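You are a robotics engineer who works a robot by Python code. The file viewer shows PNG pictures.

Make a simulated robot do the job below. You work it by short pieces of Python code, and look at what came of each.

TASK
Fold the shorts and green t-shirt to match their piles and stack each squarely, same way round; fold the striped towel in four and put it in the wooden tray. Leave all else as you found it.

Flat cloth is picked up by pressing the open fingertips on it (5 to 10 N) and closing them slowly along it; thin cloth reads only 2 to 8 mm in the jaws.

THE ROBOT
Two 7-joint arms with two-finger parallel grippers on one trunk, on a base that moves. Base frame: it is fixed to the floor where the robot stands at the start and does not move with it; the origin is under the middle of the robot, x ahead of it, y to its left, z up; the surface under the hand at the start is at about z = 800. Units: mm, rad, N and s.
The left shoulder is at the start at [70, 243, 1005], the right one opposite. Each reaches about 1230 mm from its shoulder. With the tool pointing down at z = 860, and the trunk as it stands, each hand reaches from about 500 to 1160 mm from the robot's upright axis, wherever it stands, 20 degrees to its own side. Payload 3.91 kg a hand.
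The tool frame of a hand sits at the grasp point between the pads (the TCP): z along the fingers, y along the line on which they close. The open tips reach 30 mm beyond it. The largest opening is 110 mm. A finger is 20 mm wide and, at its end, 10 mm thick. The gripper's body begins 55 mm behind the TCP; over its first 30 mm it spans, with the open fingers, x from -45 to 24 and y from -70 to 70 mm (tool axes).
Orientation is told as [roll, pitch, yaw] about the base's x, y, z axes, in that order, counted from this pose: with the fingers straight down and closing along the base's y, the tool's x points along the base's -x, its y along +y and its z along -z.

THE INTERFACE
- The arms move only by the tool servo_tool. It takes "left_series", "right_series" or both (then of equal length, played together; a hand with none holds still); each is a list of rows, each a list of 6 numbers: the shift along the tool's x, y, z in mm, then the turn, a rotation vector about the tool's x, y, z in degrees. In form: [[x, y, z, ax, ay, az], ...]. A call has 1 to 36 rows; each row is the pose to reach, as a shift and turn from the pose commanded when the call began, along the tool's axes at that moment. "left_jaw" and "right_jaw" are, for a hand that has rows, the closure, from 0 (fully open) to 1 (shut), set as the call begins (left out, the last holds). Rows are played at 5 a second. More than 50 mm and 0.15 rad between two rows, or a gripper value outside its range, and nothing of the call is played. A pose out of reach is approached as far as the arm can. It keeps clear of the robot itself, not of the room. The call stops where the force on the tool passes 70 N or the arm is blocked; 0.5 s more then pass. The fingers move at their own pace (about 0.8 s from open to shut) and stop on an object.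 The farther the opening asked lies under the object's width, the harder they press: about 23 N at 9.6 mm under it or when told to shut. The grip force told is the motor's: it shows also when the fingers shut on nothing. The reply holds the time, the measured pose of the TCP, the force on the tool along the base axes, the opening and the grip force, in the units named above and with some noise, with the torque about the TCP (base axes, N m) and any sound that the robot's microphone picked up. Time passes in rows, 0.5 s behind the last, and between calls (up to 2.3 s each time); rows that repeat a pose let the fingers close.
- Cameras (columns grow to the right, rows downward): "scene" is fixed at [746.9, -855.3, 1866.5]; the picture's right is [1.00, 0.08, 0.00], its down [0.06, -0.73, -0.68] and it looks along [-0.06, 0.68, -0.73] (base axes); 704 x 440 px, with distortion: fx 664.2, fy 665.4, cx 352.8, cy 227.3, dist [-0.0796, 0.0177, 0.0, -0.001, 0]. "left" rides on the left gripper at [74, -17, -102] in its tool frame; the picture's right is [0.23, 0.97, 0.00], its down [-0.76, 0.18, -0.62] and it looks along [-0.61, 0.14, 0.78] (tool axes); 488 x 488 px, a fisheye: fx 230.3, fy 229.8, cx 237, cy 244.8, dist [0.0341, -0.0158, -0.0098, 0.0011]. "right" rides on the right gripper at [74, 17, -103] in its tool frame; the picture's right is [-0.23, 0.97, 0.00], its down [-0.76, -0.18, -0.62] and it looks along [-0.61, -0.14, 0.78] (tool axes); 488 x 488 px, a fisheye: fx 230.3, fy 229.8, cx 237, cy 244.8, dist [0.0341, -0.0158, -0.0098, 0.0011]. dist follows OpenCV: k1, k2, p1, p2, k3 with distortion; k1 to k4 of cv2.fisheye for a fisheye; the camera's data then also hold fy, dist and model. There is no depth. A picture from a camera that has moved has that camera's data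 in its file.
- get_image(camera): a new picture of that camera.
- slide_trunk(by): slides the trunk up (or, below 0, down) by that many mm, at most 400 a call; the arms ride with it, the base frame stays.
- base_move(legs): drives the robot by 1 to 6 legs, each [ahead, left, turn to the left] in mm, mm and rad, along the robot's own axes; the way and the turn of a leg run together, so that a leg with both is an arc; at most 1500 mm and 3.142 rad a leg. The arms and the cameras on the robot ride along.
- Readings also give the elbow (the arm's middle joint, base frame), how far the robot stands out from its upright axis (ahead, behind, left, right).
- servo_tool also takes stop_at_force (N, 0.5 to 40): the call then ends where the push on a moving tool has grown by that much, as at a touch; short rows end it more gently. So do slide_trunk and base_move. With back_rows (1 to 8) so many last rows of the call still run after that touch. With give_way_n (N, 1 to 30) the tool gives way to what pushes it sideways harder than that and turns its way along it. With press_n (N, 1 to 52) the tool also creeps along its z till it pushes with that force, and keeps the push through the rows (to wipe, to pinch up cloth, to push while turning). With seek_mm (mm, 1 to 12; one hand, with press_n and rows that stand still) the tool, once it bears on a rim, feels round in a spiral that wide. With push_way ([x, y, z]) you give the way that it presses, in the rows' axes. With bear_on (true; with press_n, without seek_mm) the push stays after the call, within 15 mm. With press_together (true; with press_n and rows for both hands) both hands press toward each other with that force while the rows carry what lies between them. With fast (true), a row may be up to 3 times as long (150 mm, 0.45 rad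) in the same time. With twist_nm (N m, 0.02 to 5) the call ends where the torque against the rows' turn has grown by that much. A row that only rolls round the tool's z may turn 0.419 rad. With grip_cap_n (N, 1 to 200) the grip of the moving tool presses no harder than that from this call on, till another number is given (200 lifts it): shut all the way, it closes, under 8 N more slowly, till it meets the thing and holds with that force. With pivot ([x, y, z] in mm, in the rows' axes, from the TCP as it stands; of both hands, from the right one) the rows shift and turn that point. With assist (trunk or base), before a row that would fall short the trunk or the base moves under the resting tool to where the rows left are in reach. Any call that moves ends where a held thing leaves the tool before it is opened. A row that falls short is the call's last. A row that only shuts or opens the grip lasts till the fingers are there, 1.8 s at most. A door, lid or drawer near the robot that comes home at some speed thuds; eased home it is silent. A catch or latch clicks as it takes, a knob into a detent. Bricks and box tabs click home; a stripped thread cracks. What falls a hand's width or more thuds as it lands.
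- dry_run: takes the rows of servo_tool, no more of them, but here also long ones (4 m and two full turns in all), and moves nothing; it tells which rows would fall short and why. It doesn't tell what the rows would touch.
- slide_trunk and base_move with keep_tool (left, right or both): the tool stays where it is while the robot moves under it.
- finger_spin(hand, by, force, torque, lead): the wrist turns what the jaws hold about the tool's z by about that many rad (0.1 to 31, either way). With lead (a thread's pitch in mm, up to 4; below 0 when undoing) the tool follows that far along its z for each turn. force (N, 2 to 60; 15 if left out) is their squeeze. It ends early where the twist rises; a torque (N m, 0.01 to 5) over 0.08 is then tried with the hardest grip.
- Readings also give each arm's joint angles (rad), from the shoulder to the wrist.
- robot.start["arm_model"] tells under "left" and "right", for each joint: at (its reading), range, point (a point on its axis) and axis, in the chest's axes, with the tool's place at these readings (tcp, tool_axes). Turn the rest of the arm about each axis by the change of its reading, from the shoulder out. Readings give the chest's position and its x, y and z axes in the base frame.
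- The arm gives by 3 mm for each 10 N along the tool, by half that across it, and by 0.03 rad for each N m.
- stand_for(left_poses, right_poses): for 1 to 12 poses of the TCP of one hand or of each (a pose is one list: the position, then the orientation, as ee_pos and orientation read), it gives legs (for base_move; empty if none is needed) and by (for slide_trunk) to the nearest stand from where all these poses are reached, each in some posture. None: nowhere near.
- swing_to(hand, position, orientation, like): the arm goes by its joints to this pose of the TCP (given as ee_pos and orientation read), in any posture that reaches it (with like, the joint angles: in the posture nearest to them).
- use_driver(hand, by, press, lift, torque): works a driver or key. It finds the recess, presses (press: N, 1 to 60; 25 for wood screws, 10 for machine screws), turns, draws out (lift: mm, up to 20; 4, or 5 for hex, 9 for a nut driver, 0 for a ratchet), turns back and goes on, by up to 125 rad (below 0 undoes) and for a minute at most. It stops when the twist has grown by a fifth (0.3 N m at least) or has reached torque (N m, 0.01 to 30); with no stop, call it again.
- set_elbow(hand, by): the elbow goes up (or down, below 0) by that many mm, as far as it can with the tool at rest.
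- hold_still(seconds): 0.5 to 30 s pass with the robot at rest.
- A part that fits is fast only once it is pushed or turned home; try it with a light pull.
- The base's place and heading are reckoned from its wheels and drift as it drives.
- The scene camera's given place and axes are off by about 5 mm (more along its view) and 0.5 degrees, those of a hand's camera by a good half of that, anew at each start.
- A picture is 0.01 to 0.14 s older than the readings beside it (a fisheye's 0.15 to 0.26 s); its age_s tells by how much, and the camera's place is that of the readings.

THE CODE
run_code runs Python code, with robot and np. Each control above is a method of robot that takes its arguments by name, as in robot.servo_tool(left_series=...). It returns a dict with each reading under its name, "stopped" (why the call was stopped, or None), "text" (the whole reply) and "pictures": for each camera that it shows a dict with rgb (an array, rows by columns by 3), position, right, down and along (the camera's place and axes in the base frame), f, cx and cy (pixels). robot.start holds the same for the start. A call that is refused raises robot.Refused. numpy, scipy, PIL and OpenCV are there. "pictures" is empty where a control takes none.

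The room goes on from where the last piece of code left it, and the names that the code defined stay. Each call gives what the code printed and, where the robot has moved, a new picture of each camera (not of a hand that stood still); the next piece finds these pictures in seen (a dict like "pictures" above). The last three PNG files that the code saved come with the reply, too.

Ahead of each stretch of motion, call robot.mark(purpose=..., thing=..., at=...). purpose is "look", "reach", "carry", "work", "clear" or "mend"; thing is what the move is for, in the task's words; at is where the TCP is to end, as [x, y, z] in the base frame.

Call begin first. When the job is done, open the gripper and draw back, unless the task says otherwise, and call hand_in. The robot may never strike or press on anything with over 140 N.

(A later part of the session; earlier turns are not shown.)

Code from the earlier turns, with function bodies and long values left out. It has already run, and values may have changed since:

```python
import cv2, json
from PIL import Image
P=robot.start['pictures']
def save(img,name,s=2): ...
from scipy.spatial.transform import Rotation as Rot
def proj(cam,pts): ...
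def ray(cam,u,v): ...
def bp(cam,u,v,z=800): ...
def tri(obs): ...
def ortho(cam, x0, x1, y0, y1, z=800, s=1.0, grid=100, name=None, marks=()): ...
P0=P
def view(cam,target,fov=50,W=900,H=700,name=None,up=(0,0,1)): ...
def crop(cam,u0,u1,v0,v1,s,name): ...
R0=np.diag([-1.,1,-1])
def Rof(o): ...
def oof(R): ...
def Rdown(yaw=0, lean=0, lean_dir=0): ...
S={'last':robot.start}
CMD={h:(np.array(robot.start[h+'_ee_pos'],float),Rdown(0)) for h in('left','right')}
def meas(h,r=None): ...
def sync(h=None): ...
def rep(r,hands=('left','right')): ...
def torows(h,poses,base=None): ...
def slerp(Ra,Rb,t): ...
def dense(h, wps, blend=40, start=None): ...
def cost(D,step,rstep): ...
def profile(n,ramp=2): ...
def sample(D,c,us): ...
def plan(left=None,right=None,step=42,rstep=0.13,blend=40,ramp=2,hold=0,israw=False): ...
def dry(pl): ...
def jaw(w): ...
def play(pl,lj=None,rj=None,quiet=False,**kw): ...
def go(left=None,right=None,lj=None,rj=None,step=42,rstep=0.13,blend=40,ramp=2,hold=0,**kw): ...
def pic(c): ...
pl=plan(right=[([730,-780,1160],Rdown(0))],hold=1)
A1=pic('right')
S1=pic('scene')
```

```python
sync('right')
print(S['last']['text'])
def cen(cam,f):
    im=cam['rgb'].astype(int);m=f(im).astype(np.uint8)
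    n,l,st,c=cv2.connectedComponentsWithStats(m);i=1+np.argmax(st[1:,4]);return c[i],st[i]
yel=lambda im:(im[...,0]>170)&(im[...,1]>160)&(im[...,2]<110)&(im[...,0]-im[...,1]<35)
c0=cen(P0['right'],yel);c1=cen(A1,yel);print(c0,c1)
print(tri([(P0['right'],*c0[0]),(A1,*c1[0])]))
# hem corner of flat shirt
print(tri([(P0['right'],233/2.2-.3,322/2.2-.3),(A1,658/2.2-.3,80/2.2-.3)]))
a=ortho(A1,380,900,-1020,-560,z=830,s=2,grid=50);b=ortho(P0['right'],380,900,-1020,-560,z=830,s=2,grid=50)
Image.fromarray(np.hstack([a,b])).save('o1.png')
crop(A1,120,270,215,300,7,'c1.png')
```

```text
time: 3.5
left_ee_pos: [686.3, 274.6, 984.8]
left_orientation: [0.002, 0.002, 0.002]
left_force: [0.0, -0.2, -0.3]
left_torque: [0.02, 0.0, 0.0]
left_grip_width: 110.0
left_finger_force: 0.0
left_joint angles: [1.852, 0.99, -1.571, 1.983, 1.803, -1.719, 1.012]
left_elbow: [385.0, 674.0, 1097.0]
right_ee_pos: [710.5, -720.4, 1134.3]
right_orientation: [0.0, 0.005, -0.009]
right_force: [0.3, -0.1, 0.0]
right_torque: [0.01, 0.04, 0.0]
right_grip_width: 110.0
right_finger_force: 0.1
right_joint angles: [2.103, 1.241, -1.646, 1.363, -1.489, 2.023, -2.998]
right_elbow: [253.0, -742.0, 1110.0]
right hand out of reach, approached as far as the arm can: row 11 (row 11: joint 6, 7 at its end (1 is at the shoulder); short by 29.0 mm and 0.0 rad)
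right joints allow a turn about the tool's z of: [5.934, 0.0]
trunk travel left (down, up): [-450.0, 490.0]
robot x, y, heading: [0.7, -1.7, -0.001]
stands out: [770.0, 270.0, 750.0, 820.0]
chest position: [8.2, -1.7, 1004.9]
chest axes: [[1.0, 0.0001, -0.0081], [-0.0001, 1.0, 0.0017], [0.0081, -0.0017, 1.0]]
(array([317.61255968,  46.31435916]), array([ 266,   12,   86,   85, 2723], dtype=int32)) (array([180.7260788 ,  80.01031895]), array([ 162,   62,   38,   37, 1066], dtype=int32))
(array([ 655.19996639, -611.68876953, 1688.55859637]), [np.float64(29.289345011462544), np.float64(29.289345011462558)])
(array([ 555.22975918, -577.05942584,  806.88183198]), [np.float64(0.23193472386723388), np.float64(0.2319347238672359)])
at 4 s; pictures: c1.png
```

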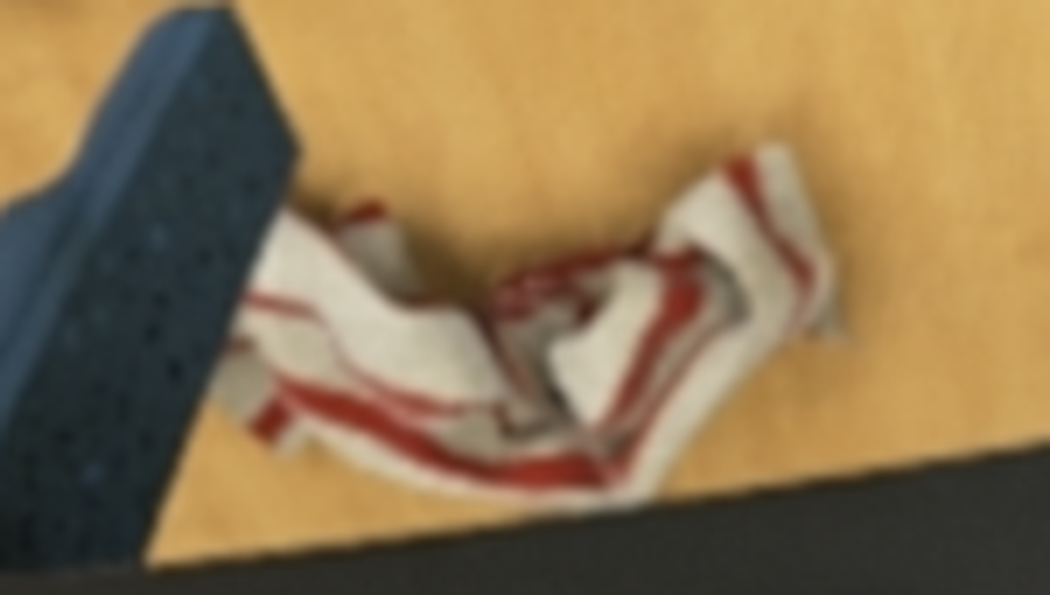

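```python
def yel0(im):
    m=yel(im);m[:,60:]=False;m[:190]=False;m[240:]=False;return m
c0=cen(P0['right'],yel0);print(c0)
print(tri([(P0['right'],*c0[0]),(A1,*c1[0])]))
print(tri([(P0['right'],87/2.2-.3,386/2.2-.3),(A1,513/2.2-.3,80/2.2-.3)]))
a=ortho(A1,380,900,-1020,-560,z=828,s=1.6,grid=50);b=ortho(P0['right'],380,900,-1020,-560,z=828,s=1.6,grid=50)
Image.fromarray(np.hstack([a,b])).save('o3.png')
ortho(S1,420,1280,-380,180,z=805,s=1.8,grid=50,name='o4.png');
```

```text
(array([ 25.44857768, 217.47702407]), array([ 15, 202,  22,  31, 457], dtype=int32))
(array([ 593.82859184, -787.30569986,  833.20939116]), [np.float64(0.5840575614001683), np.float64(0.5840575614001676)])
(array([ 544.31255827, -688.00419418,  837.85351006]), [np.float64(0.1925938116197114), np.float64(0.19259381161962288)])
at 4 s; pictures: o3.png, o4.png
```

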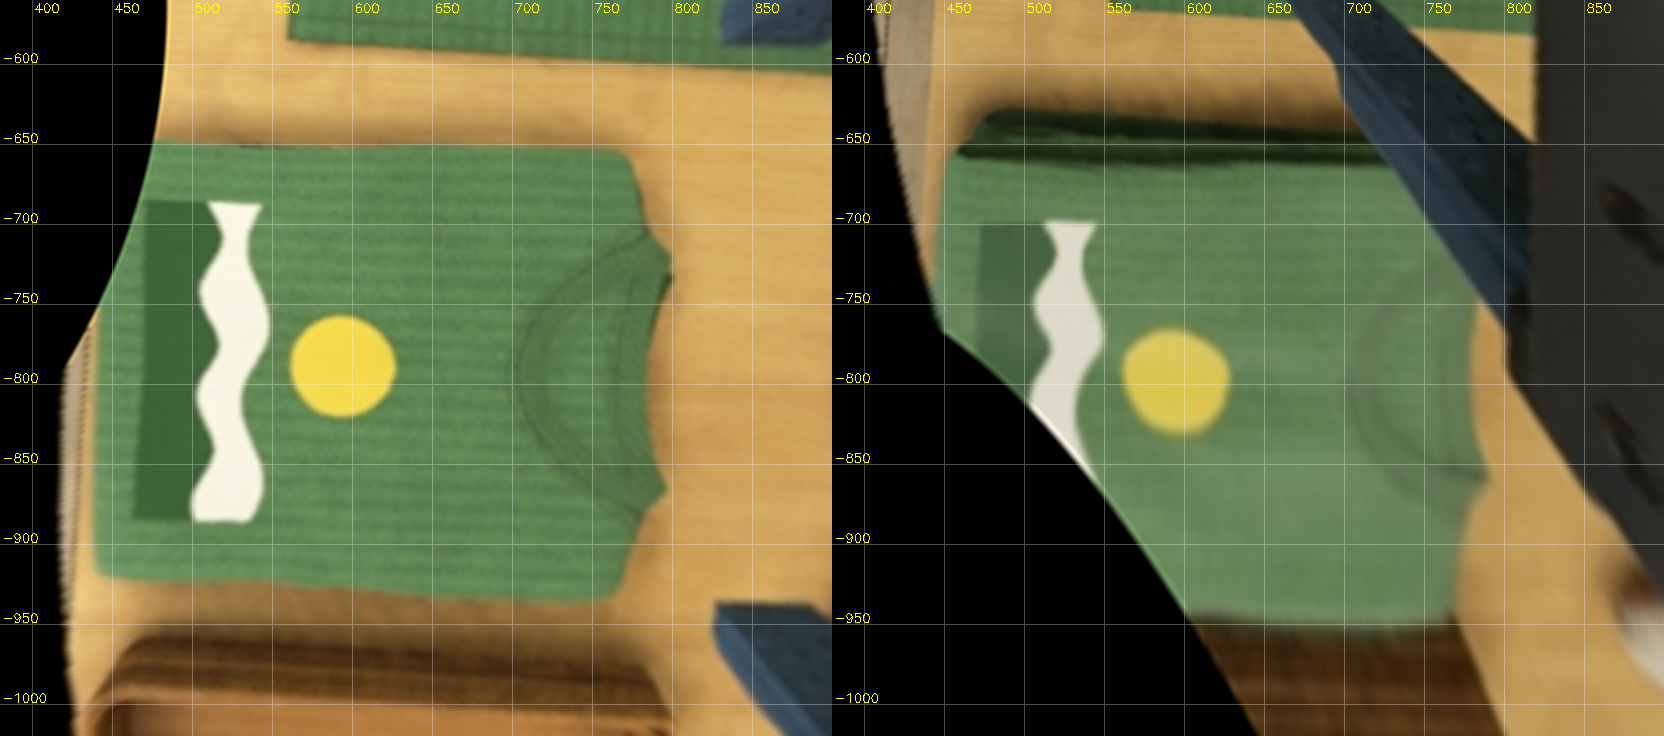

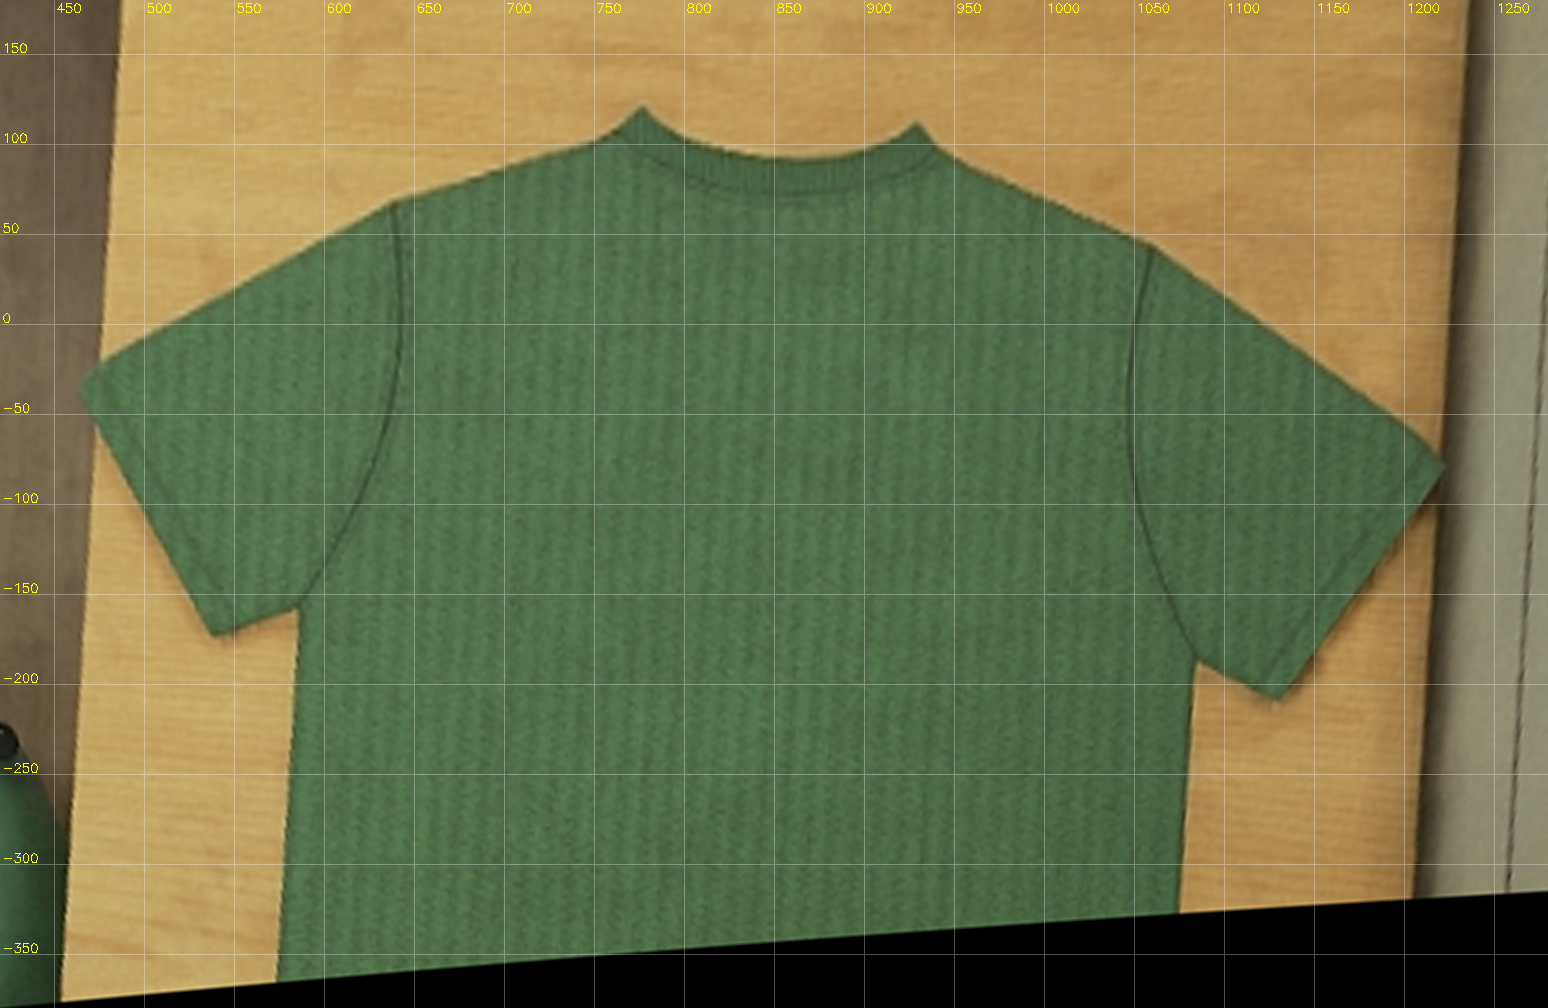

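```python
TH=np.radians(-3.3);U=np.array([np.cos(TH),np.sin(TH),0]);V=np.array([-np.sin(TH),np.cos(TH),0]);Z=np.array([0,0,1.])
# wall plank lines: draw each line in the (u,z) plane
def uz(cam,u,v):
    w=ray(cam,u,v);return cam['position']@U,cam['position'][2],(w[2]/(w@U))
for nm,cam,pts in[('scene',S1,[(1660/2.5,930/2.5),(1745/2.5,715/2.5),(1690/2.5,160/2.5),(1545/2.5,115/2.5),(1490/2.5,115/2.5)]),('A1',A1,[(80/2.2,708/2.2),(60/2.2,775/2.2),(990/2.2,618/2.2),(1000/2.2,720/2.2)]),('P0r',P0['right'],[(1020/2.2,735/2.2),(60/2.2,780/2.2)])]:
    for p in pts:
        a,z,m=uz(cam,*p);print(nm,np.round(p),[round(z+m*(w-a)) for w in(1210,1230,1250,1280)])
print('table far edge u',np.array([1213,-100,0])@U,'near',np.array([468,-100,0])@U)
AM=robot.start['arm_model']
def fk(h,q,chest=None,full=False):
    m=AM[h];Rr=np.eye(3);t=np.zeros(3);pts=[];axs=[]
    for i in range(7):
        p=np.array(m['point'][i]);a=np.array(m['axis'][i]);a=a/np.linalg.norm(a)
        pts.append(Rr@p+t);axs.append(Rr@a)
        Ri=Rot.from_rotvec(a*(q[i]-m['at'][i])).as_matrix()
        t=t+Rr@(p-Ri@p);Rr=Rr@Ri
    tcp=Rr@np.array(m['tcp'])+t;Rt=Rr@np.array(m['tool_axes']).T
    if chest is None: chest=(np.array(S['last']['chest position']),np.array(S['last']['chest axes']).T)
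    c,C=chest
    if full: return C@tcp+c,C@Rt,[C@p+c for p in pts],[C@a for a in axs]
    return C@tcp+c,C@Rt
print(fk('right',S['last']['right_joint angles']),meas('right')[0])
crop(S1,0,230,300,440,5,'c1.png')
for z in(200,300): print(z,bp(S1,216,390,z),bp(S1,140,322,z),bp(S1,30,430,z))
```

```text
scene [664. 372.] [956, 912, 868, 802]
scene [698. 286.] [1121, 1085, 1049, 995]
scene [676.  64.] [1246, 1216, 1186, 1141]
scene [618.  46.] [1065, 1027, 988, 930]
scene [596.  46.] [953, 909, 865, 799]
A1 [ 36. 322.] [891, 878, 865, 846]
A1 [ 27. 352.] [1047, 1040, 1033, 1022]
A1 [450. 281.] [896, 883, 870, 851]
A1 [455. 327.] [1054, 1047, 1040, 1030]
P0r [464. 334.] [906, 901, 895, 887]
P0r [ 27. 355.] [872, 865, 858, 848]
table far edge u 1216.745026248773 near 472.980372871322
(array([ 701.43324375, -719.95342793, 1141.02448314]), array([[-9.99953752e-01,  9.67628026e-03,  2.36284914e-03],
       [ 9.69364439e-03,  9.99955313e-01, -7.75077968e-04],
       [-2.36938517e-03, -7.69480128e-04, -1.00000091e+00]])) [ 710.5 -720.4 1134.3]
200 [286.01605344  45.69959667 200.        ] [  2.1826718  253.49252199 200.        ] [-196.35271375 -124.20486856  200.        ]
300 [313.67185581  -8.36578567 300.        ] [ 46.87018024 186.95831725 300.        ] [-139.75189084 -168.07496346  300.        ]
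at 4 s; pictures: c1.png
```

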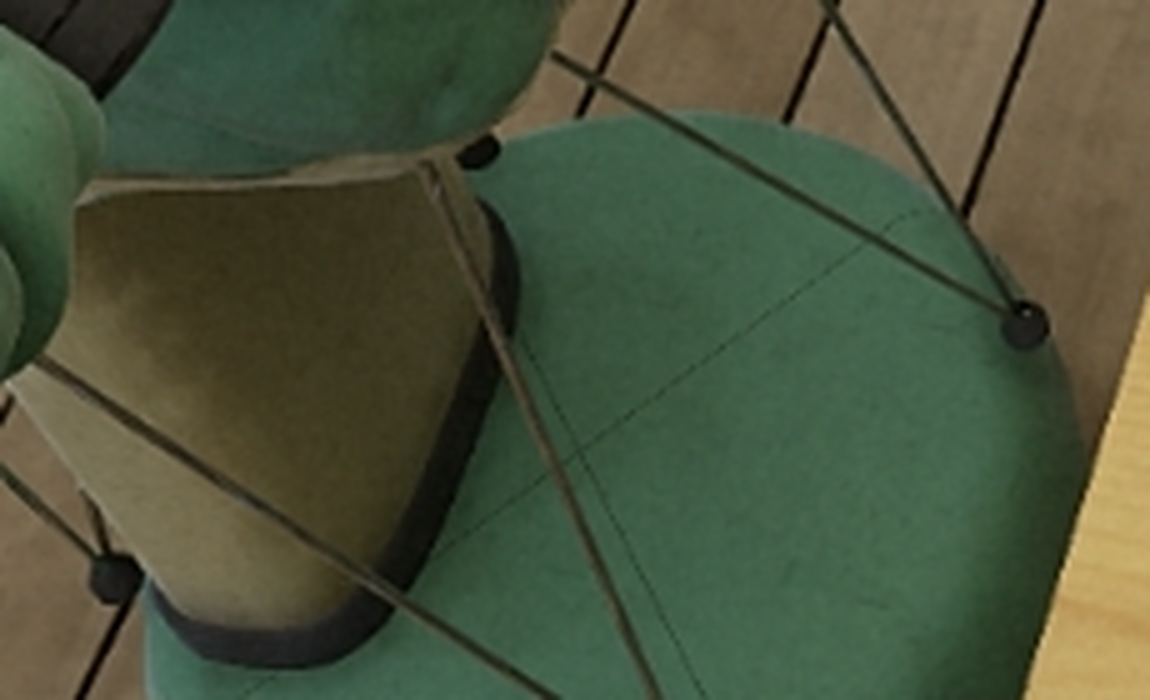

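```python
OFF=np.array([8.,0,-6])
def ik(h,q,p,R,chest,it=60):
    q=np.array(q,float);rg=np.array(AM[h]['range']);mid=rg.mean(1);hw=(rg[:,1]-rg[:,0])/2
    for k in range(it):
        t,Rt,pts,axs=fk(h,q,chest,True);t=t+OFF
        e=np.r_[(p-t)/300,Rot.from_matrix(R@Rt.T).as_rotvec()]
        if np.linalg.norm(e)<2e-3 and k>1:break
        J=np.array([np.r_[np.cross(a,t-pp)/300,a] for a,pp in zip(axs,pts)]).T
        Ji=J.T@np.linalg.inv(J@J.T+1e-3*np.eye(6))
        x=(q-mid)/hw
        dq=Ji@e+(np.eye(7)-Ji@J)@(-0.05*x**7)
        dq*=min(1,0.2/np.abs(dq).max());q=np.clip(q+dq,rg[:,0],rg[:,1])
    return q,np.linalg.norm(e[:3])*300,np.linalg.norm(e[3:]),pts[3]
def sim(h,poses,base,dz=0,q=None,start=None,show=True):
    q=np.array(S['last'][h+'_joint angles']) if q is None else q
    ch=(np.array([base[0]+7.5,base[1],S['last']['chest position'][2]+dz]),np.eye(3))
    cur=fk(h,q,ch);cur=(cur[0]+OFF,cur[1]);rg=np.array(AM[h]['range'])
    for p,R in poses:
        p=np.asarray(p,float)
        for t in np.linspace(0,1,9)[1:]:
            q,e,er,el=ik(h,q,cur[0]+(p-cur[0])*t,slerp(cur[1],R,t),ch,25)
        cur=(p,R);mg=np.minimum(q-rg[:,0],rg[:,1]-q)
        if show:print(h,np.round(p),'err %.0f %.2f'%(e,er),np.round(q,2),'margin %.2f j%d'%(mg.min(),mg.argmin()+1),'elbow',np.round(el))
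    return q
def T(u,v,z=0):return u*U+v*V+np.array([0,0,z])
def uv(p):p=np.asarray(p,float);return np.array([p[:2]@U[:2],p[:2]@V[:2]])
def RT(yaw,lean=0,ld=0):return Rdown(yaw-3.3,lean,ld-3.3)
for b in([30,-310],[60,-310]):
    print(b)
    sim('left',[(T(515,-45,830),RT(-59)),(T(880,-45,850),RT(-121,30,150)),(T(1164,-45,830),RT(-121)),(T(800,-45,850),RT(-59,30,30))],b)
    sim('right',[(T(615,-520,830),RT(-90)),(T(780,-520,850),RT(-90,30,180)),(T(1060,-520,830),RT(-90)),(T(900,-520,850),RT(-90,30,0))],b)
```

```text
[30, -310]
left [512. -75. 830.] err 0 0.00 [ 1.69  1.13 -1.65  2.49  1.63 -1.55  0.27] margin 0.02 j4 elbow [ 364.  406. 1036.]
left [876. -96. 850.] err 0 0.00 [ 1.7   0.55 -1.76  1.37  1.83 -1.99 -1.34] margin 0.02 j6 elbow [ 576.  186. 1062.]
left [1159. -112.  830.] err 10 0.00 [ 1.6   0.09 -1.69  0.28  1.69 -1.57 -1.98] margin 0.24 j4 elbow [ 640. -106. 1014.]
left [796. -91. 850.] err 0 0.00 [ 1.78  0.84 -1.81  2.04  1.14 -1.5   0.15] margin 0.47 j4 elbow [ 481.  311. 1081.]
right [ 584. -555.  830.] err 0 0.00 [ 1.85  1.08 -1.84  2.34 -1.49  1.46 -0.28] margin 0.18 j4 elbow [  378. -1012.  1077.]
right [ 749. -564.  850.] err 0 0.00 [ 1.78  0.82 -1.84  1.72 -1.02  1.76 -0.63] margin 0.25 j6 elbow [ 487. -924. 1081.]
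right [1028. -580.  830.] err 0 0.00 [ 1.72  0.55 -1.83  1.12 -1.37  1.47 -0.97] margin 0.54 j6 elbow [ 575. -804. 1070.]
right [ 869. -571.  850.] err 0 0.00 [ 1.82  0.9  -1.88  1.9  -1.93  1.18 -0.41] margin 0.61 j4 elbow [ 455. -952. 1090.]
[60, -310]
left [512. -75. 830.] err 21 0.04 [ 1.7   1.15 -1.66  2.51  1.63 -1.54  0.31] margin 0.00 j4 elbow [ 383.  412. 1037.]
left [876. -96. 850.] err 0 0.00 [ 1.7   0.59 -1.76  1.47  1.85 -1.98 -1.28] margin 0.03 j6 elbow [ 595.  205. 1063.]
left [1159. -112.  830.] err 0 0.00 [ 1.62  0.21 -1.7   0.53  1.7  -1.55 -1.85] margin 0.45 j6 elbow [ 666.   10. 1029.]
left [796. -91. 850.] err 0 0.00 [ 1.8   0.86 -1.82  2.11  1.15 -1.51  0.19] margin 0.40 j4 elbow [ 501.  320. 1085.]
right [ 584. -555.  830.] err 0 0.00 [ 1.85  1.11 -1.84  2.4  -1.49  1.47 -0.24] margin 0.11 j4 elbow [  396. -1019.  1075.]
right [ 749. -564.  850.] err 0 0.00 [ 1.79  0.86 -1.84  1.8  -1.02  1.74 -0.59] margin 0.27 j6 elbow [ 502. -938. 1081.]
right [1028. -580.  830.] err 0 0.00 [ 1.73  0.61 -1.83  1.24 -1.39  1.46 -0.91] margin 0.55 j6 elbow [ 589. -831. 1074.]
right [ 869. -571.  850.] err 0 0.00 [ 1.82  0.93 -1.87  1.97 -1.95  1.2  -0.38] margin 0.54 j4 elbow [ 471. -965. 1086.]
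at 4 s; pictures: none, as the robot has not moved
```

```python
for b,dz in(([45,-400],100),([55,-440],100)):
    print(b,dz)
    sim('left',[(T(512,-45,830),RT(-59)),(T(880,-45,850),RT(-121,30,150)),(T(1166,-45,830),RT(-121)),(T(800,-45,850),RT(-59,30,30)),(T(950,120,830),RT(0))],b,dz)
    sim('right',[(T(615,-520,830),RT(-90)),(T(780,-520,850),RT(-90,30,180)),(T(1060,-520,830),RT(-90)),(T(900,-520,850),RT(-90,30,0)),(T(730,120,830),RT(0))],b,dz)
```

```text
[45, -400] 100
left [509. -74. 830.] err 0 0.00 [ 1.55  1.35 -1.77  2.5   1.39 -1.44  0.07] margin 0.02 j4 elbow [ 268.  363. 1096.]
left [876. -96. 850.] err 0 0.00 [ 1.61  0.67 -1.82  1.42  1.72 -1.88 -1.43] margin 0.12 j6 elbow [ 559.  153. 1119.]
left [1161. -112.  830.] err 0 0.00 [ 1.5   0.13 -1.68  0.19  1.67 -1.48 -2.12] margin 0.15 j4 elbow [ 654. -122. 1066.]
left [796. -91. 850.] err 0 0.00 [ 1.61  1.   -1.8   2.07  0.97 -1.4   0.08] margin 0.44 j4 elbow [ 436.  280. 1111.]
left [955.  65. 830.] err 0 0.00 [ 1.51  0.89 -1.63  1.33  1.56 -1.46  0.38] margin 0.55 j6 elbow [ 482.  241. 1082.]
right [ 584. -555.  830.] err 0 0.00 [ 1.68  0.88 -1.89  2.34 -1.68  1.35 -0.05] margin 0.17 j4 elbow [  487. -1034.  1137.]
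right [ 749. -564.  850.] err 0 0.00 [ 1.63  0.71 -1.82  1.74 -1.1   1.62 -0.53] margin 0.39 j6 elbow [ 548. -966. 1125.]
right [1028. -580.  830.] err 0 0.00 [ 1.6   0.47 -1.81  1.16 -1.45  1.38 -0.84] margin 0.63 j6 elbow [ 612. -856. 1116.]
right [ 869. -571.  850.] err 0 0.00 [ 1.69  0.76 -1.9   1.91 -2.1   1.16 -0.2 ] margin 0.60 j4 elbow [ 529. -988. 1147.]
right [736.  78. 830.] err 0 0.00 [ 1.57 -0.39 -1.76  1.   -1.46  1.41 -1.7 ] margin 0.01 j2 elbow [ 600. -401. 1101.]
[55, -440] 100
left [509. -74. 830.] err 0 0.00 [ 1.55  1.45 -1.78  2.49  1.39 -1.44 -0.04] margin 0.02 j4 elbow [ 223.  336. 1097.]
left [876. -96. 850.] err 0 0.00 [ 1.61  0.74 -1.81  1.45  1.7  -1.89 -1.46] margin 0.12 j6 elbow [ 549.  140. 1119.]
left [1161. -112.  830.] err 0 0.00 [ 1.5   0.26 -1.68  0.38  1.66 -1.47 -2.05] margin 0.34 j4 elbow [ 655.  -92. 1071.]
left [796. -91. 850.] err 0 0.00 [ 1.59  1.08 -1.78  2.09  0.96 -1.38  0.02] margin 0.43 j4 elbow [ 411.  264. 1105.]
left [955.  65. 830.] err 0 0.00 [ 1.5   0.94 -1.63  1.32  1.56 -1.46  0.33] margin 0.55 j6 elbow [ 474.  217. 1082.]
right [ 584. -555.  830.] err 0 0.00 [ 1.67  0.79 -1.88  2.34 -1.68  1.35  0.04] margin 0.17 j4 elbow [  530. -1040.  1140.]
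right [ 749. -564.  850.] err 0 0.00 [ 1.62  0.66 -1.8   1.75 -1.09  1.6  -0.47] margin 0.41 j6 elbow [ 574. -984. 1122.]
right [1028. -580.  830.] err 0 0.00 [ 1.6   0.44 -1.81  1.18 -1.45  1.38 -0.79] margin 0.63 j6 elbow [ 629. -879. 1117.]
right [ 869. -571.  850.] err 0 0.00 [ 1.7   0.7  -1.91  1.92 -2.1   1.19 -0.13] margin 0.59 j4 elbow [  559. -1002.  1153.]
right [736.  78. 830.] err 69 0.07 [ 1.51 -0.4  -1.69  0.89 -1.55  1.47 -1.72] margin 0.00 j2 elbow [ 607. -436. 1077.]
at 4 s; pictures: none, as the robot has not moved
```

```python
robot.mark(purpose='reach',thing='green t-shirt',at=[716,-65,1085])
r=robot.slide_trunk(by=100);S['last']=r
r=robot.base_move(legs=[[28,-338,0]]);S['last']=r;sync();rep(r);print(r['robot x, y, heading'],r['chest position'],r['stands out'])
A2=pic('right');B2=pic('left');S2=pic('scene')
ortho(A2,300,1400,-1500,-500,name='o2.png',s=1.2);ortho(B2,400,1300,-700,300,z=803,name='o3.png',s=1.3,grid=50);
```

```text
t=7.9 stop=None
  left p=[ 715.2  -55.6 1084. ] o=[0.  0.1 0.1] F=[-0.4  0.3  0. ] w=110.0 g=0.1 err=[0. 0. 0.]
  right p=[  738.1 -1050.3  1235.8] o=[-0.1  0.2 -0.5] F=[ 0.3 -0.1  0.2] w=110.0 g=0.2 err=[0. 0. 0.]
[28.5, -333.6, -0.0] [37.6, -332.2, 1103.7] [770.0, 270.0, 760.0, 820.0]
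at 8 s; pictures: scene, right, left, o2.png, o3.png
```

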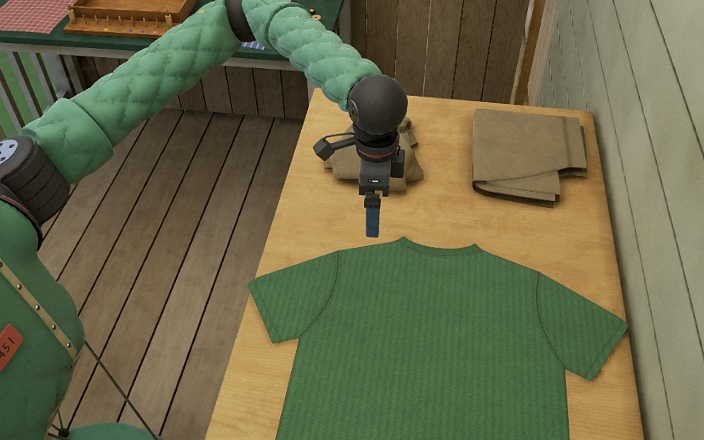

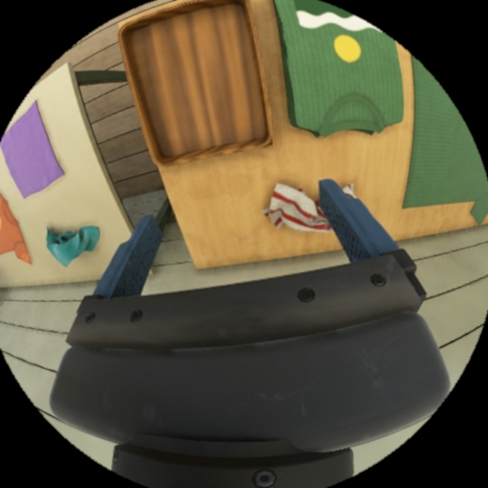

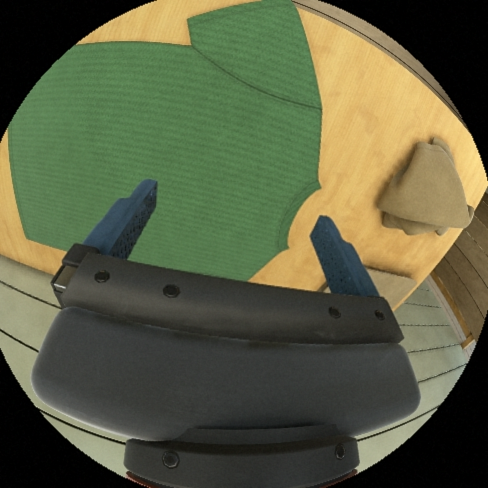

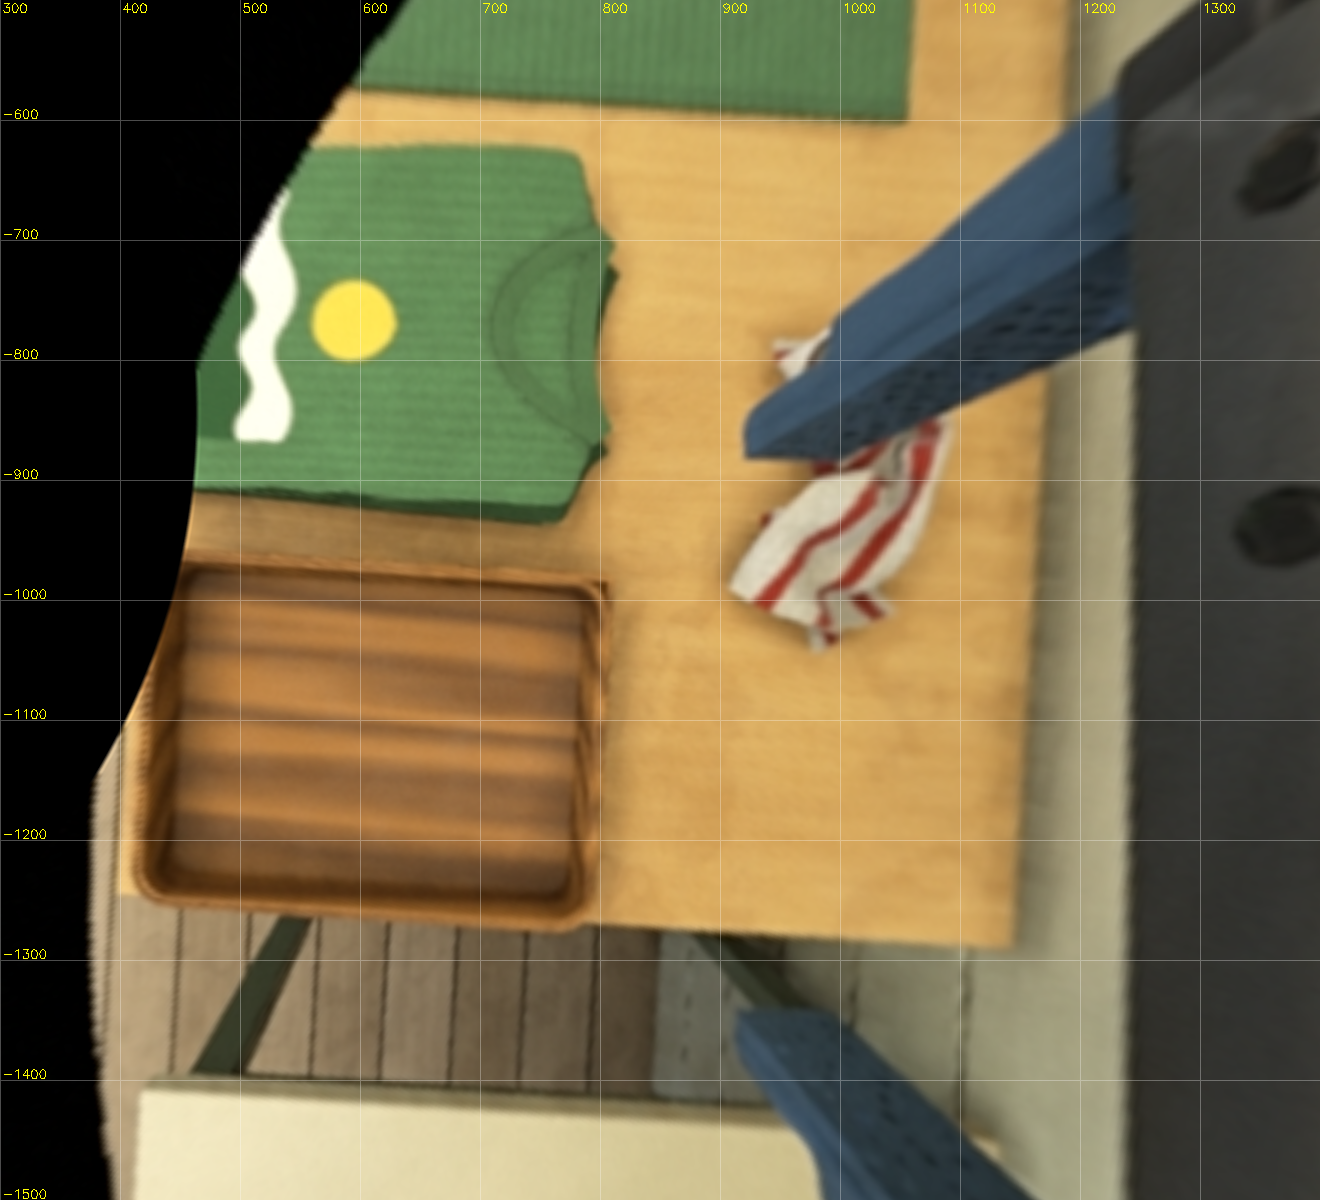

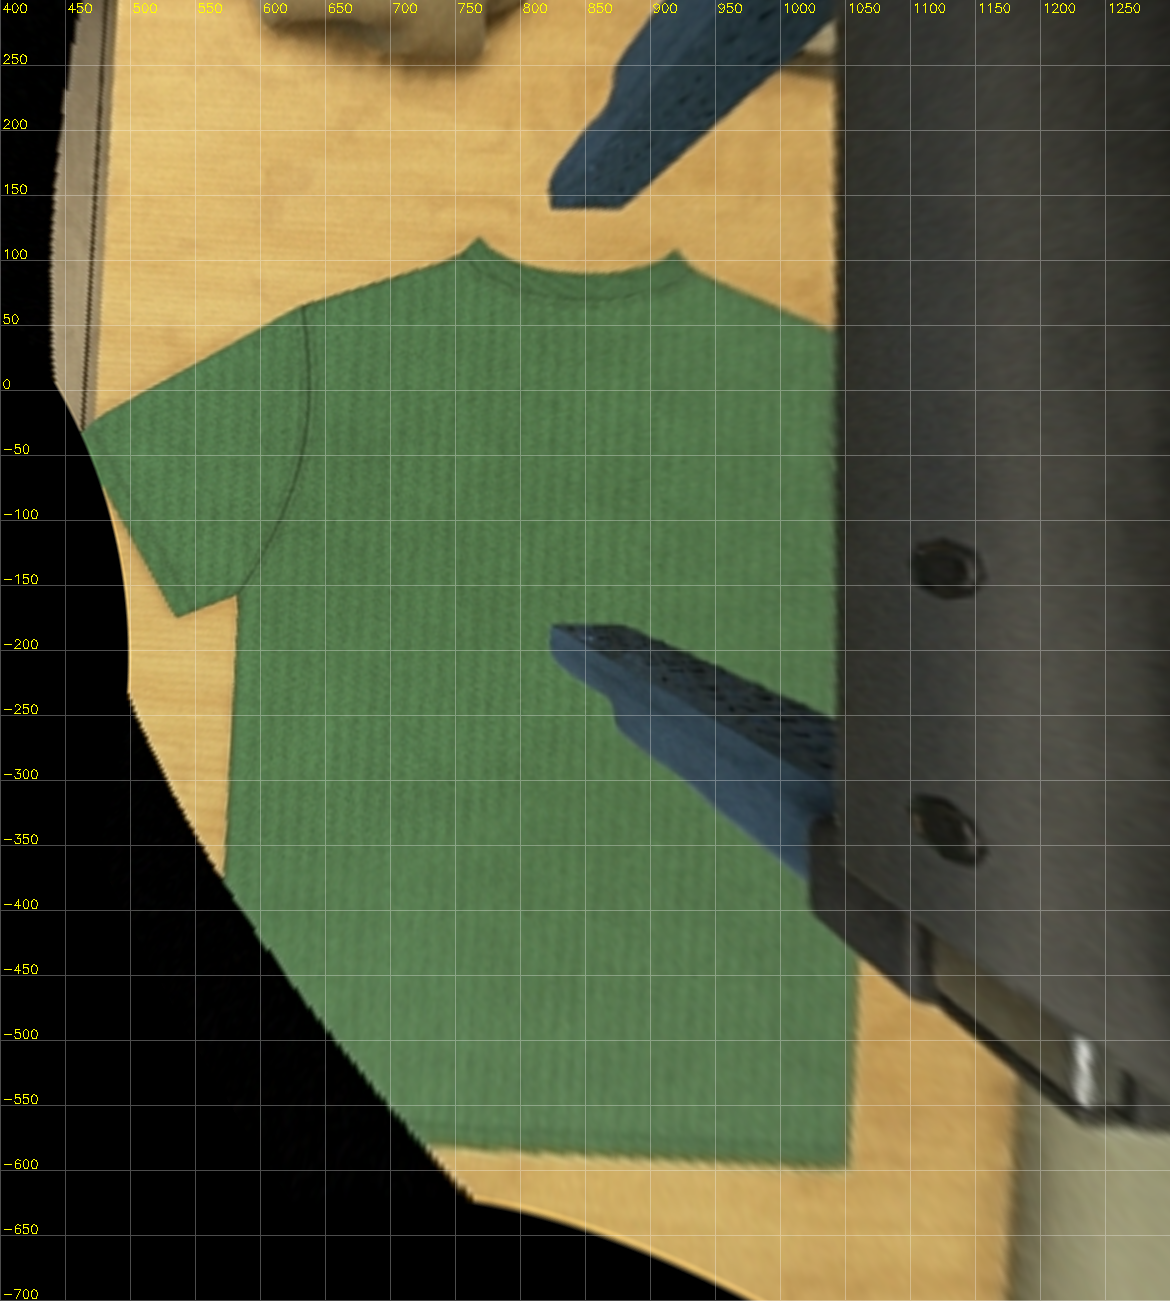

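```python
def orthoT(cam,u0,u1,v0,v1,z=802,s=1.0,grid=50,name=None,marks=()):
    Rz=np.array([U,V,Z]);c=dict(cam)
    for k in('position','right','down','along'):c[k]=Rz@cam[k]
    return ortho(c,u0,u1,v0,v1,z,s,grid,name,marks)
def safe(pl):
    n=len(next(iter(pl.values())));idx=sorted(set(np.linspace(0,n-1,min(n,36)).round().astype(int)))
    r=robot.dry_run(**{h+'_series':torows(h,[pl[h][i] for i in idx]) for h in pl})
    ok='fall short' not in r['text']
    if not ok: raise RuntimeError(r['text'])
    return pl
def side(*ims,name='o1.png'):
    H=max(i.shape[0] for i in ims)
    Image.fromarray(np.hstack([np.pad(i,((0,H-i.shape[0]),(0,6),(0,0))) for i in ims])).save(name)
pL=T(520,-35,850);pR=T(620,-515,850)
pl=plan(left=[(pL+[10,0,70],RT(-59.6)),(pL,RT(-59.6))],right=[(pR+[10,-30,90],RT(-90)),(pR,RT(-90))],hold=1)
print(dry(pl).keys());safe(pl)
robot.mark(purpose='reach',thing='green t-shirt, near sleeve and hem',at=list(pL))
r=play(pl,lj=50,rj=50)
A=pic('right');B=pic('left')
side(orthoT(B,440,640,-200,40,s=3,marks=[uv(meas('left')[0])]),orthoT(A,520,720,-660,-420,s=3,marks=[uv(meas('right')[0])]))
```

```text
dry n=19: every row is in reach
dict_keys(['stopped', 'text', 'every row is in reach', 'pictures'])
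t=12.8 stop=None
  left p=[517.1 -65.8 851.3] o=[  0.1   0.  -62.9] F=[-0.2 -0.2 -0.2] w=49.8 g=0.1 err=[-0.  -0.9  1.3]
  right p=[ 589.2 -551.4  849.5] o=[  0.    0.  -93.3] F=[ 0.3  0.1 -0.2] w=50.1 g=0.1 err=[-0.1 -1.6 -0.5]
  > left joints allow a turn about the tool's z of: [3.142, -2.793]
  > right joints allow a turn about the tool's z of: [3.142, -2.793]
at 13 s; pictures: scene, right, left, o1.png
```

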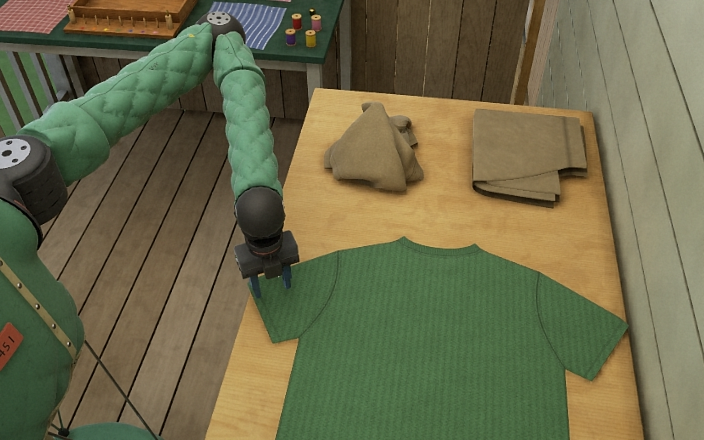

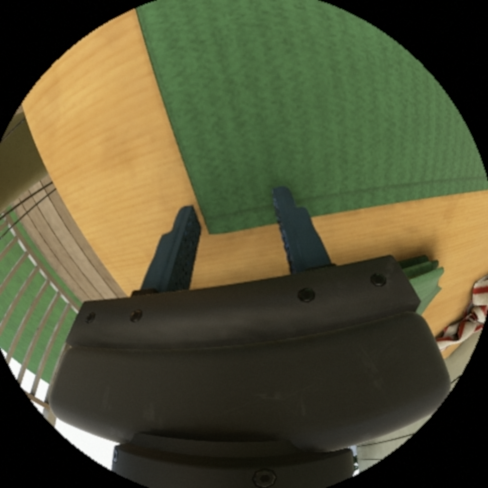

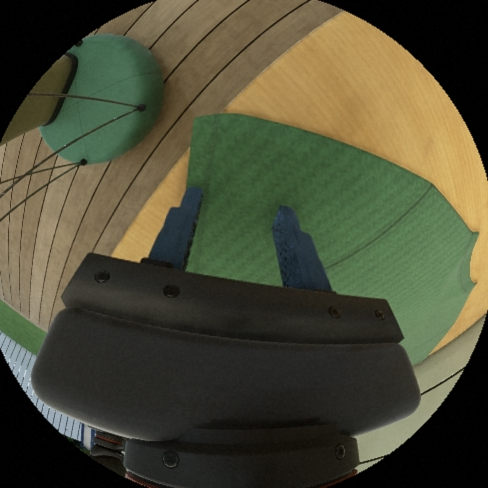

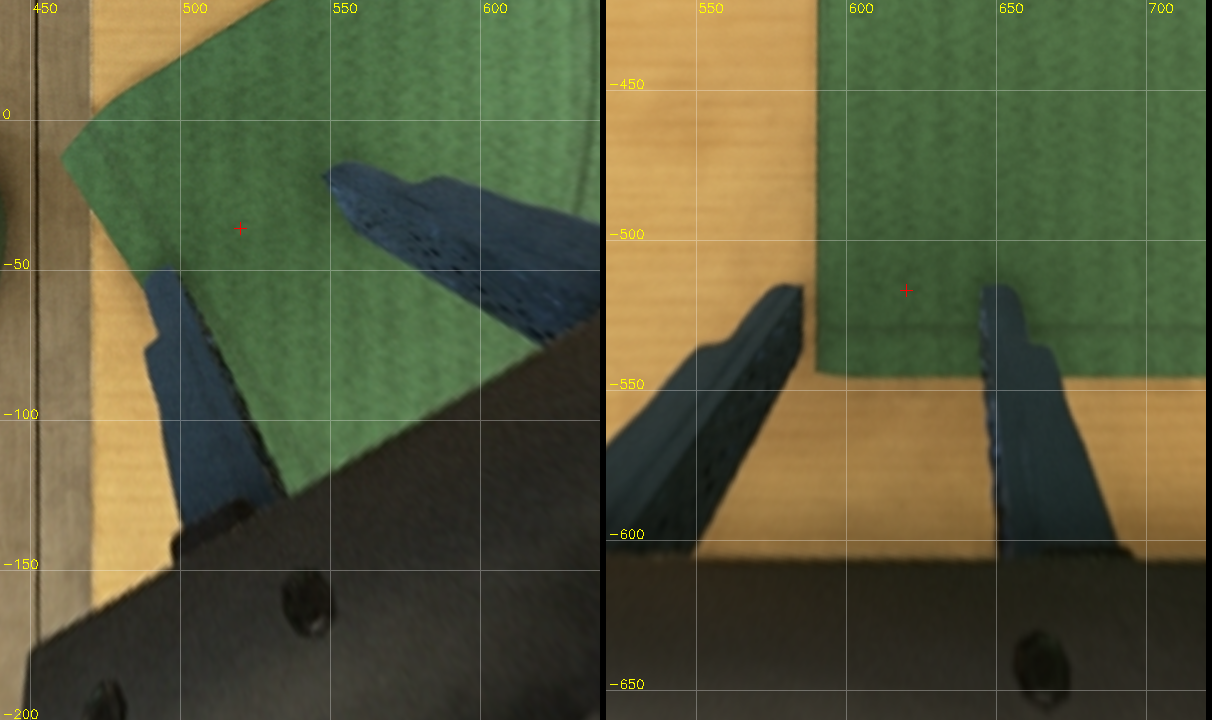

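```python
robot.mark(purpose='reach',thing='green t-shirt, near sleeve and hem',at=list(pL-[0,0,20]))
pl=plan(left=[(T(520,-35,840),RT(-59.6))],right=[(T(623,-515,840),RT(-90))],step=8,ramp=0,hold=5)
r=play(pl,press_n=7)
print(r['text'])
```

```text
t=14.4 stop=None
  left p=[516.4 -66.2 832.4] o=[  0.   -0.1 -62.9] F=[-0.1 -0.2  6.7] w=49.7 g=0.1 err=[-0.7 -1.3 -7.6]
  right p=[ 592.7 -551.8  831.6] o=[  0.3   0.  -93.4] F=[-0.2 -1.2  8.5] w=50.1 g=0.1 err=[ 0.4 -1.8 -8.4]
  > left joints allow a turn about the tool's z of: [3.142, -2.793]
  > right joints allow a turn about the tool's z of: [3.142, -2.793]
time: 14.4
left_ee_pos: [516.4, -66.2, 832.4]
left_orientation: [0.0, -0.002, -1.098]
left_force: [-0.1, -0.2, 6.7]
left_mean force: [0.14, -0.33, 3.85]
left_torque: [-0.05, 0.03, 0.0]
left_grip_width: 49.7
left_finger_force: 0.1
left_joint angles: [1.525, 1.187, -1.73, 2.461, 1.398, -1.456, 0.19]
left_elbow: [335.0, 399.0, 1088.0]
right_ee_pos: [592.7, -551.8, 831.6]
right_orientation: [0.005, 0.0, -1.63]
right_force: [-0.2, -1.2, 8.5]
right_mean force: [0.39, -0.68, 4.78]
right_torque: [-0.05, -0.05, -0.02]
right_grip_width: 50.1
right_finger_force: 0.1
right_joint angles: [1.702, 1.002, -1.904, 2.3, -1.679, 1.356, -0.213]
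right_elbow: [418.0, -1011.0, 1135.0]
left joints allow a turn about the tool's z of: [3.142, -2.793]
right joints allow a turn about the tool's z of: [3.142, -2.793]
trunk travel left (down, up): [-549.0, 391.0]
robot x, y, heading: [28.4, -333.3, -0.0]
stands out: [620.0, 270.0, 810.0, 770.0]
chest position: [35.8, -330.9, 1103.9]
chest axes: [[1.0, -0.0011, -0.0064], [0.0011, 1.0, -0.0002], [0.0064, 0.0002, 1.0]]
at 15 s; pictures: scene, right, left
```

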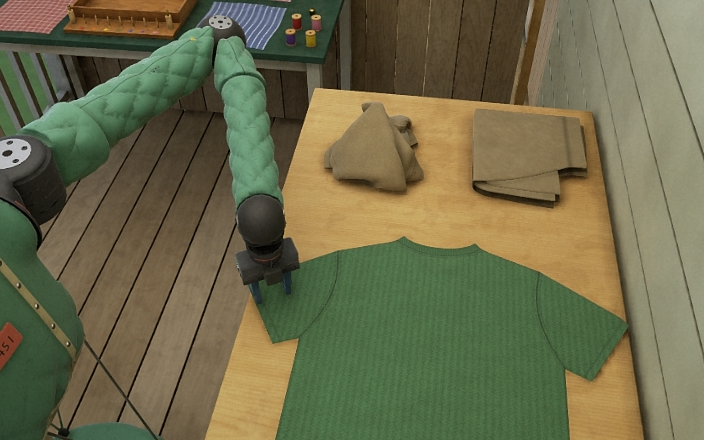

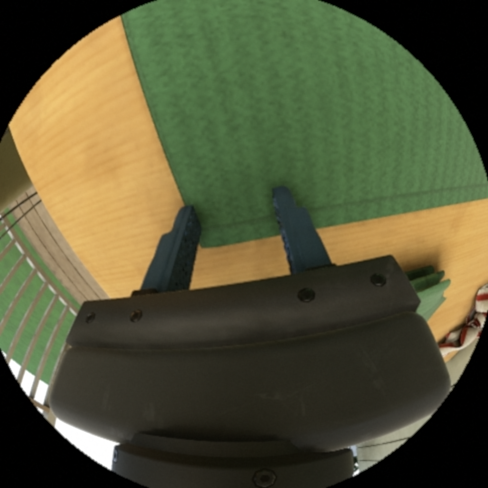

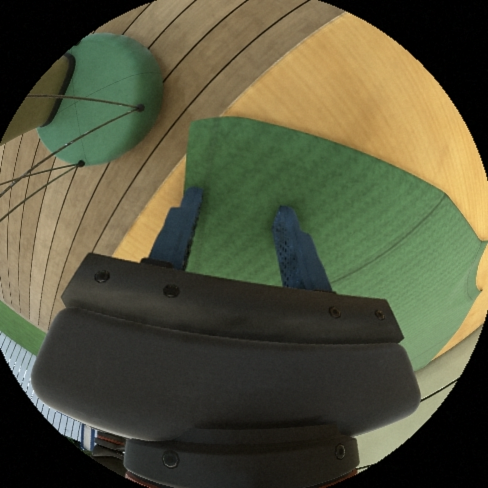

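```python
def pinch(sh,n=6,hold=2,press=7,cap=7):
    pl={h:[(CMD[h][0]+np.asarray(d,float)*min(1,(i+1)/n),CMD[h][1]) for i in range(n+hold)] for h,d in sh.items()}
    kw={'grip_cap_n':cap} if cap else {}
    return play(pl,lj=0,rj=0,press_n=press,**kw)
robot.mark(purpose='work',thing='green t-shirt, near side fold',at=list(T(535,-27,832)))
r=pinch({'left':T(.862,.506)*16,'right':U*16},n=4,hold=3)
```

```text
t=16.5 stop=None
  left p=[531.2 -58.4 832.4] o=[ -0.2   0.  -63.1] F=[-0.3 -0.8  7. ] w=24.2 g=0.9 err=[0.6 0.5 0. ]
  right p=[ 608.8 -552.6  831.8] o=[  0.3   0.3 -93.1] F=[1.  0.9 5.5] w=23.1 g=0.7 err=[0.1 0.1 0.2]
  > left joints allow a turn about the tool's z of: [3.142, -2.793]
  > right joints allow a turn about the tool's z of: [3.142, -2.618]
at 17 s; pictures: scene, right, left
```

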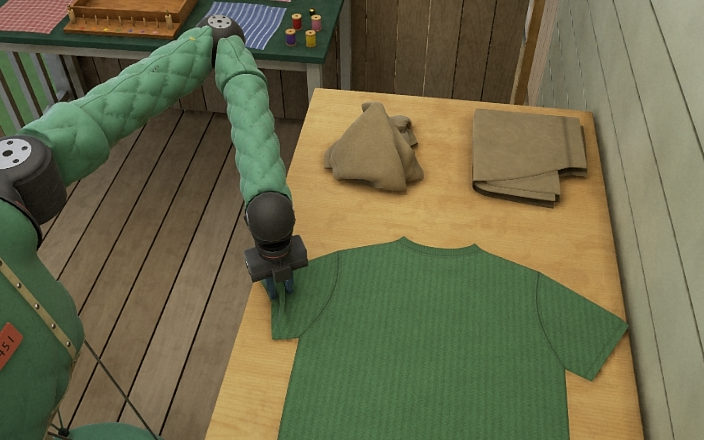

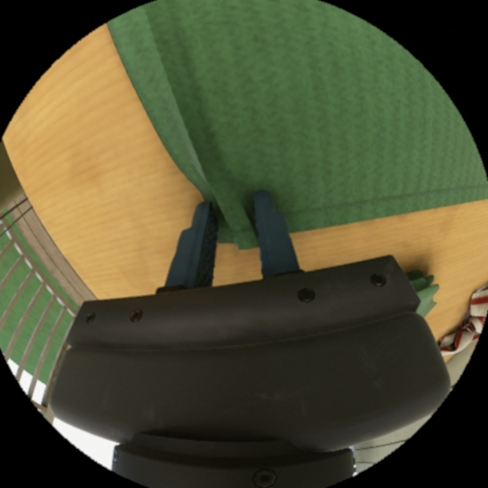

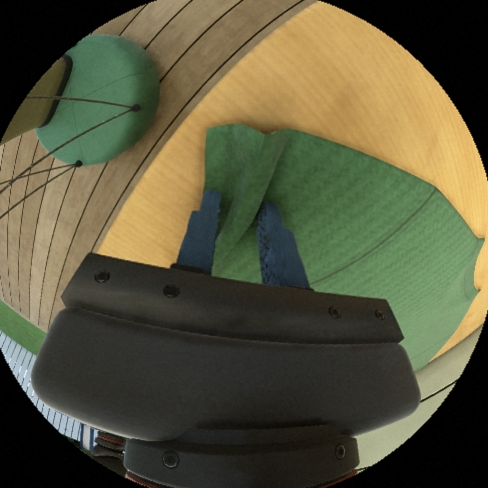

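```python
r=pinch({'left':T(.862,.506)*6,'right':U*6},n=2,hold=2,cap=30)
A=pic('right');B=pic('left');Sx=pic('scene')
side(cv2.resize(B['rgb'][100:300,140:340],None,fx=4,fy=4,interpolation=cv2.INTER_CUBIC),cv2.resize(A['rgb'][100:300,140:340],None,fx=4,fy=4,interpolation=cv2.INTER_CUBIC))
```

```text
t=19.1 stop=None
  left p=[535.8 -56.4 832.5] o=[ -0.3   0.1 -63.1] F=[-2.2 -0.8  7. ] w=6.9 g=4.1 err=[-0.7 -0.7  0.1]
  right p=[ 614.5 -552.3  831.9] o=[ -0.2   0.2 -93.2] F=[-2.2  0.4  7.2] w=3.8 g=17.9 err=[-0.3  0.6  0.1]
  > left joints allow a turn about the tool's z of: [3.142, -2.793]
  > right joints allow a turn about the tool's z of: [3.142, -2.618]
at 19 s; pictures: scene, right, left, o1.png
```

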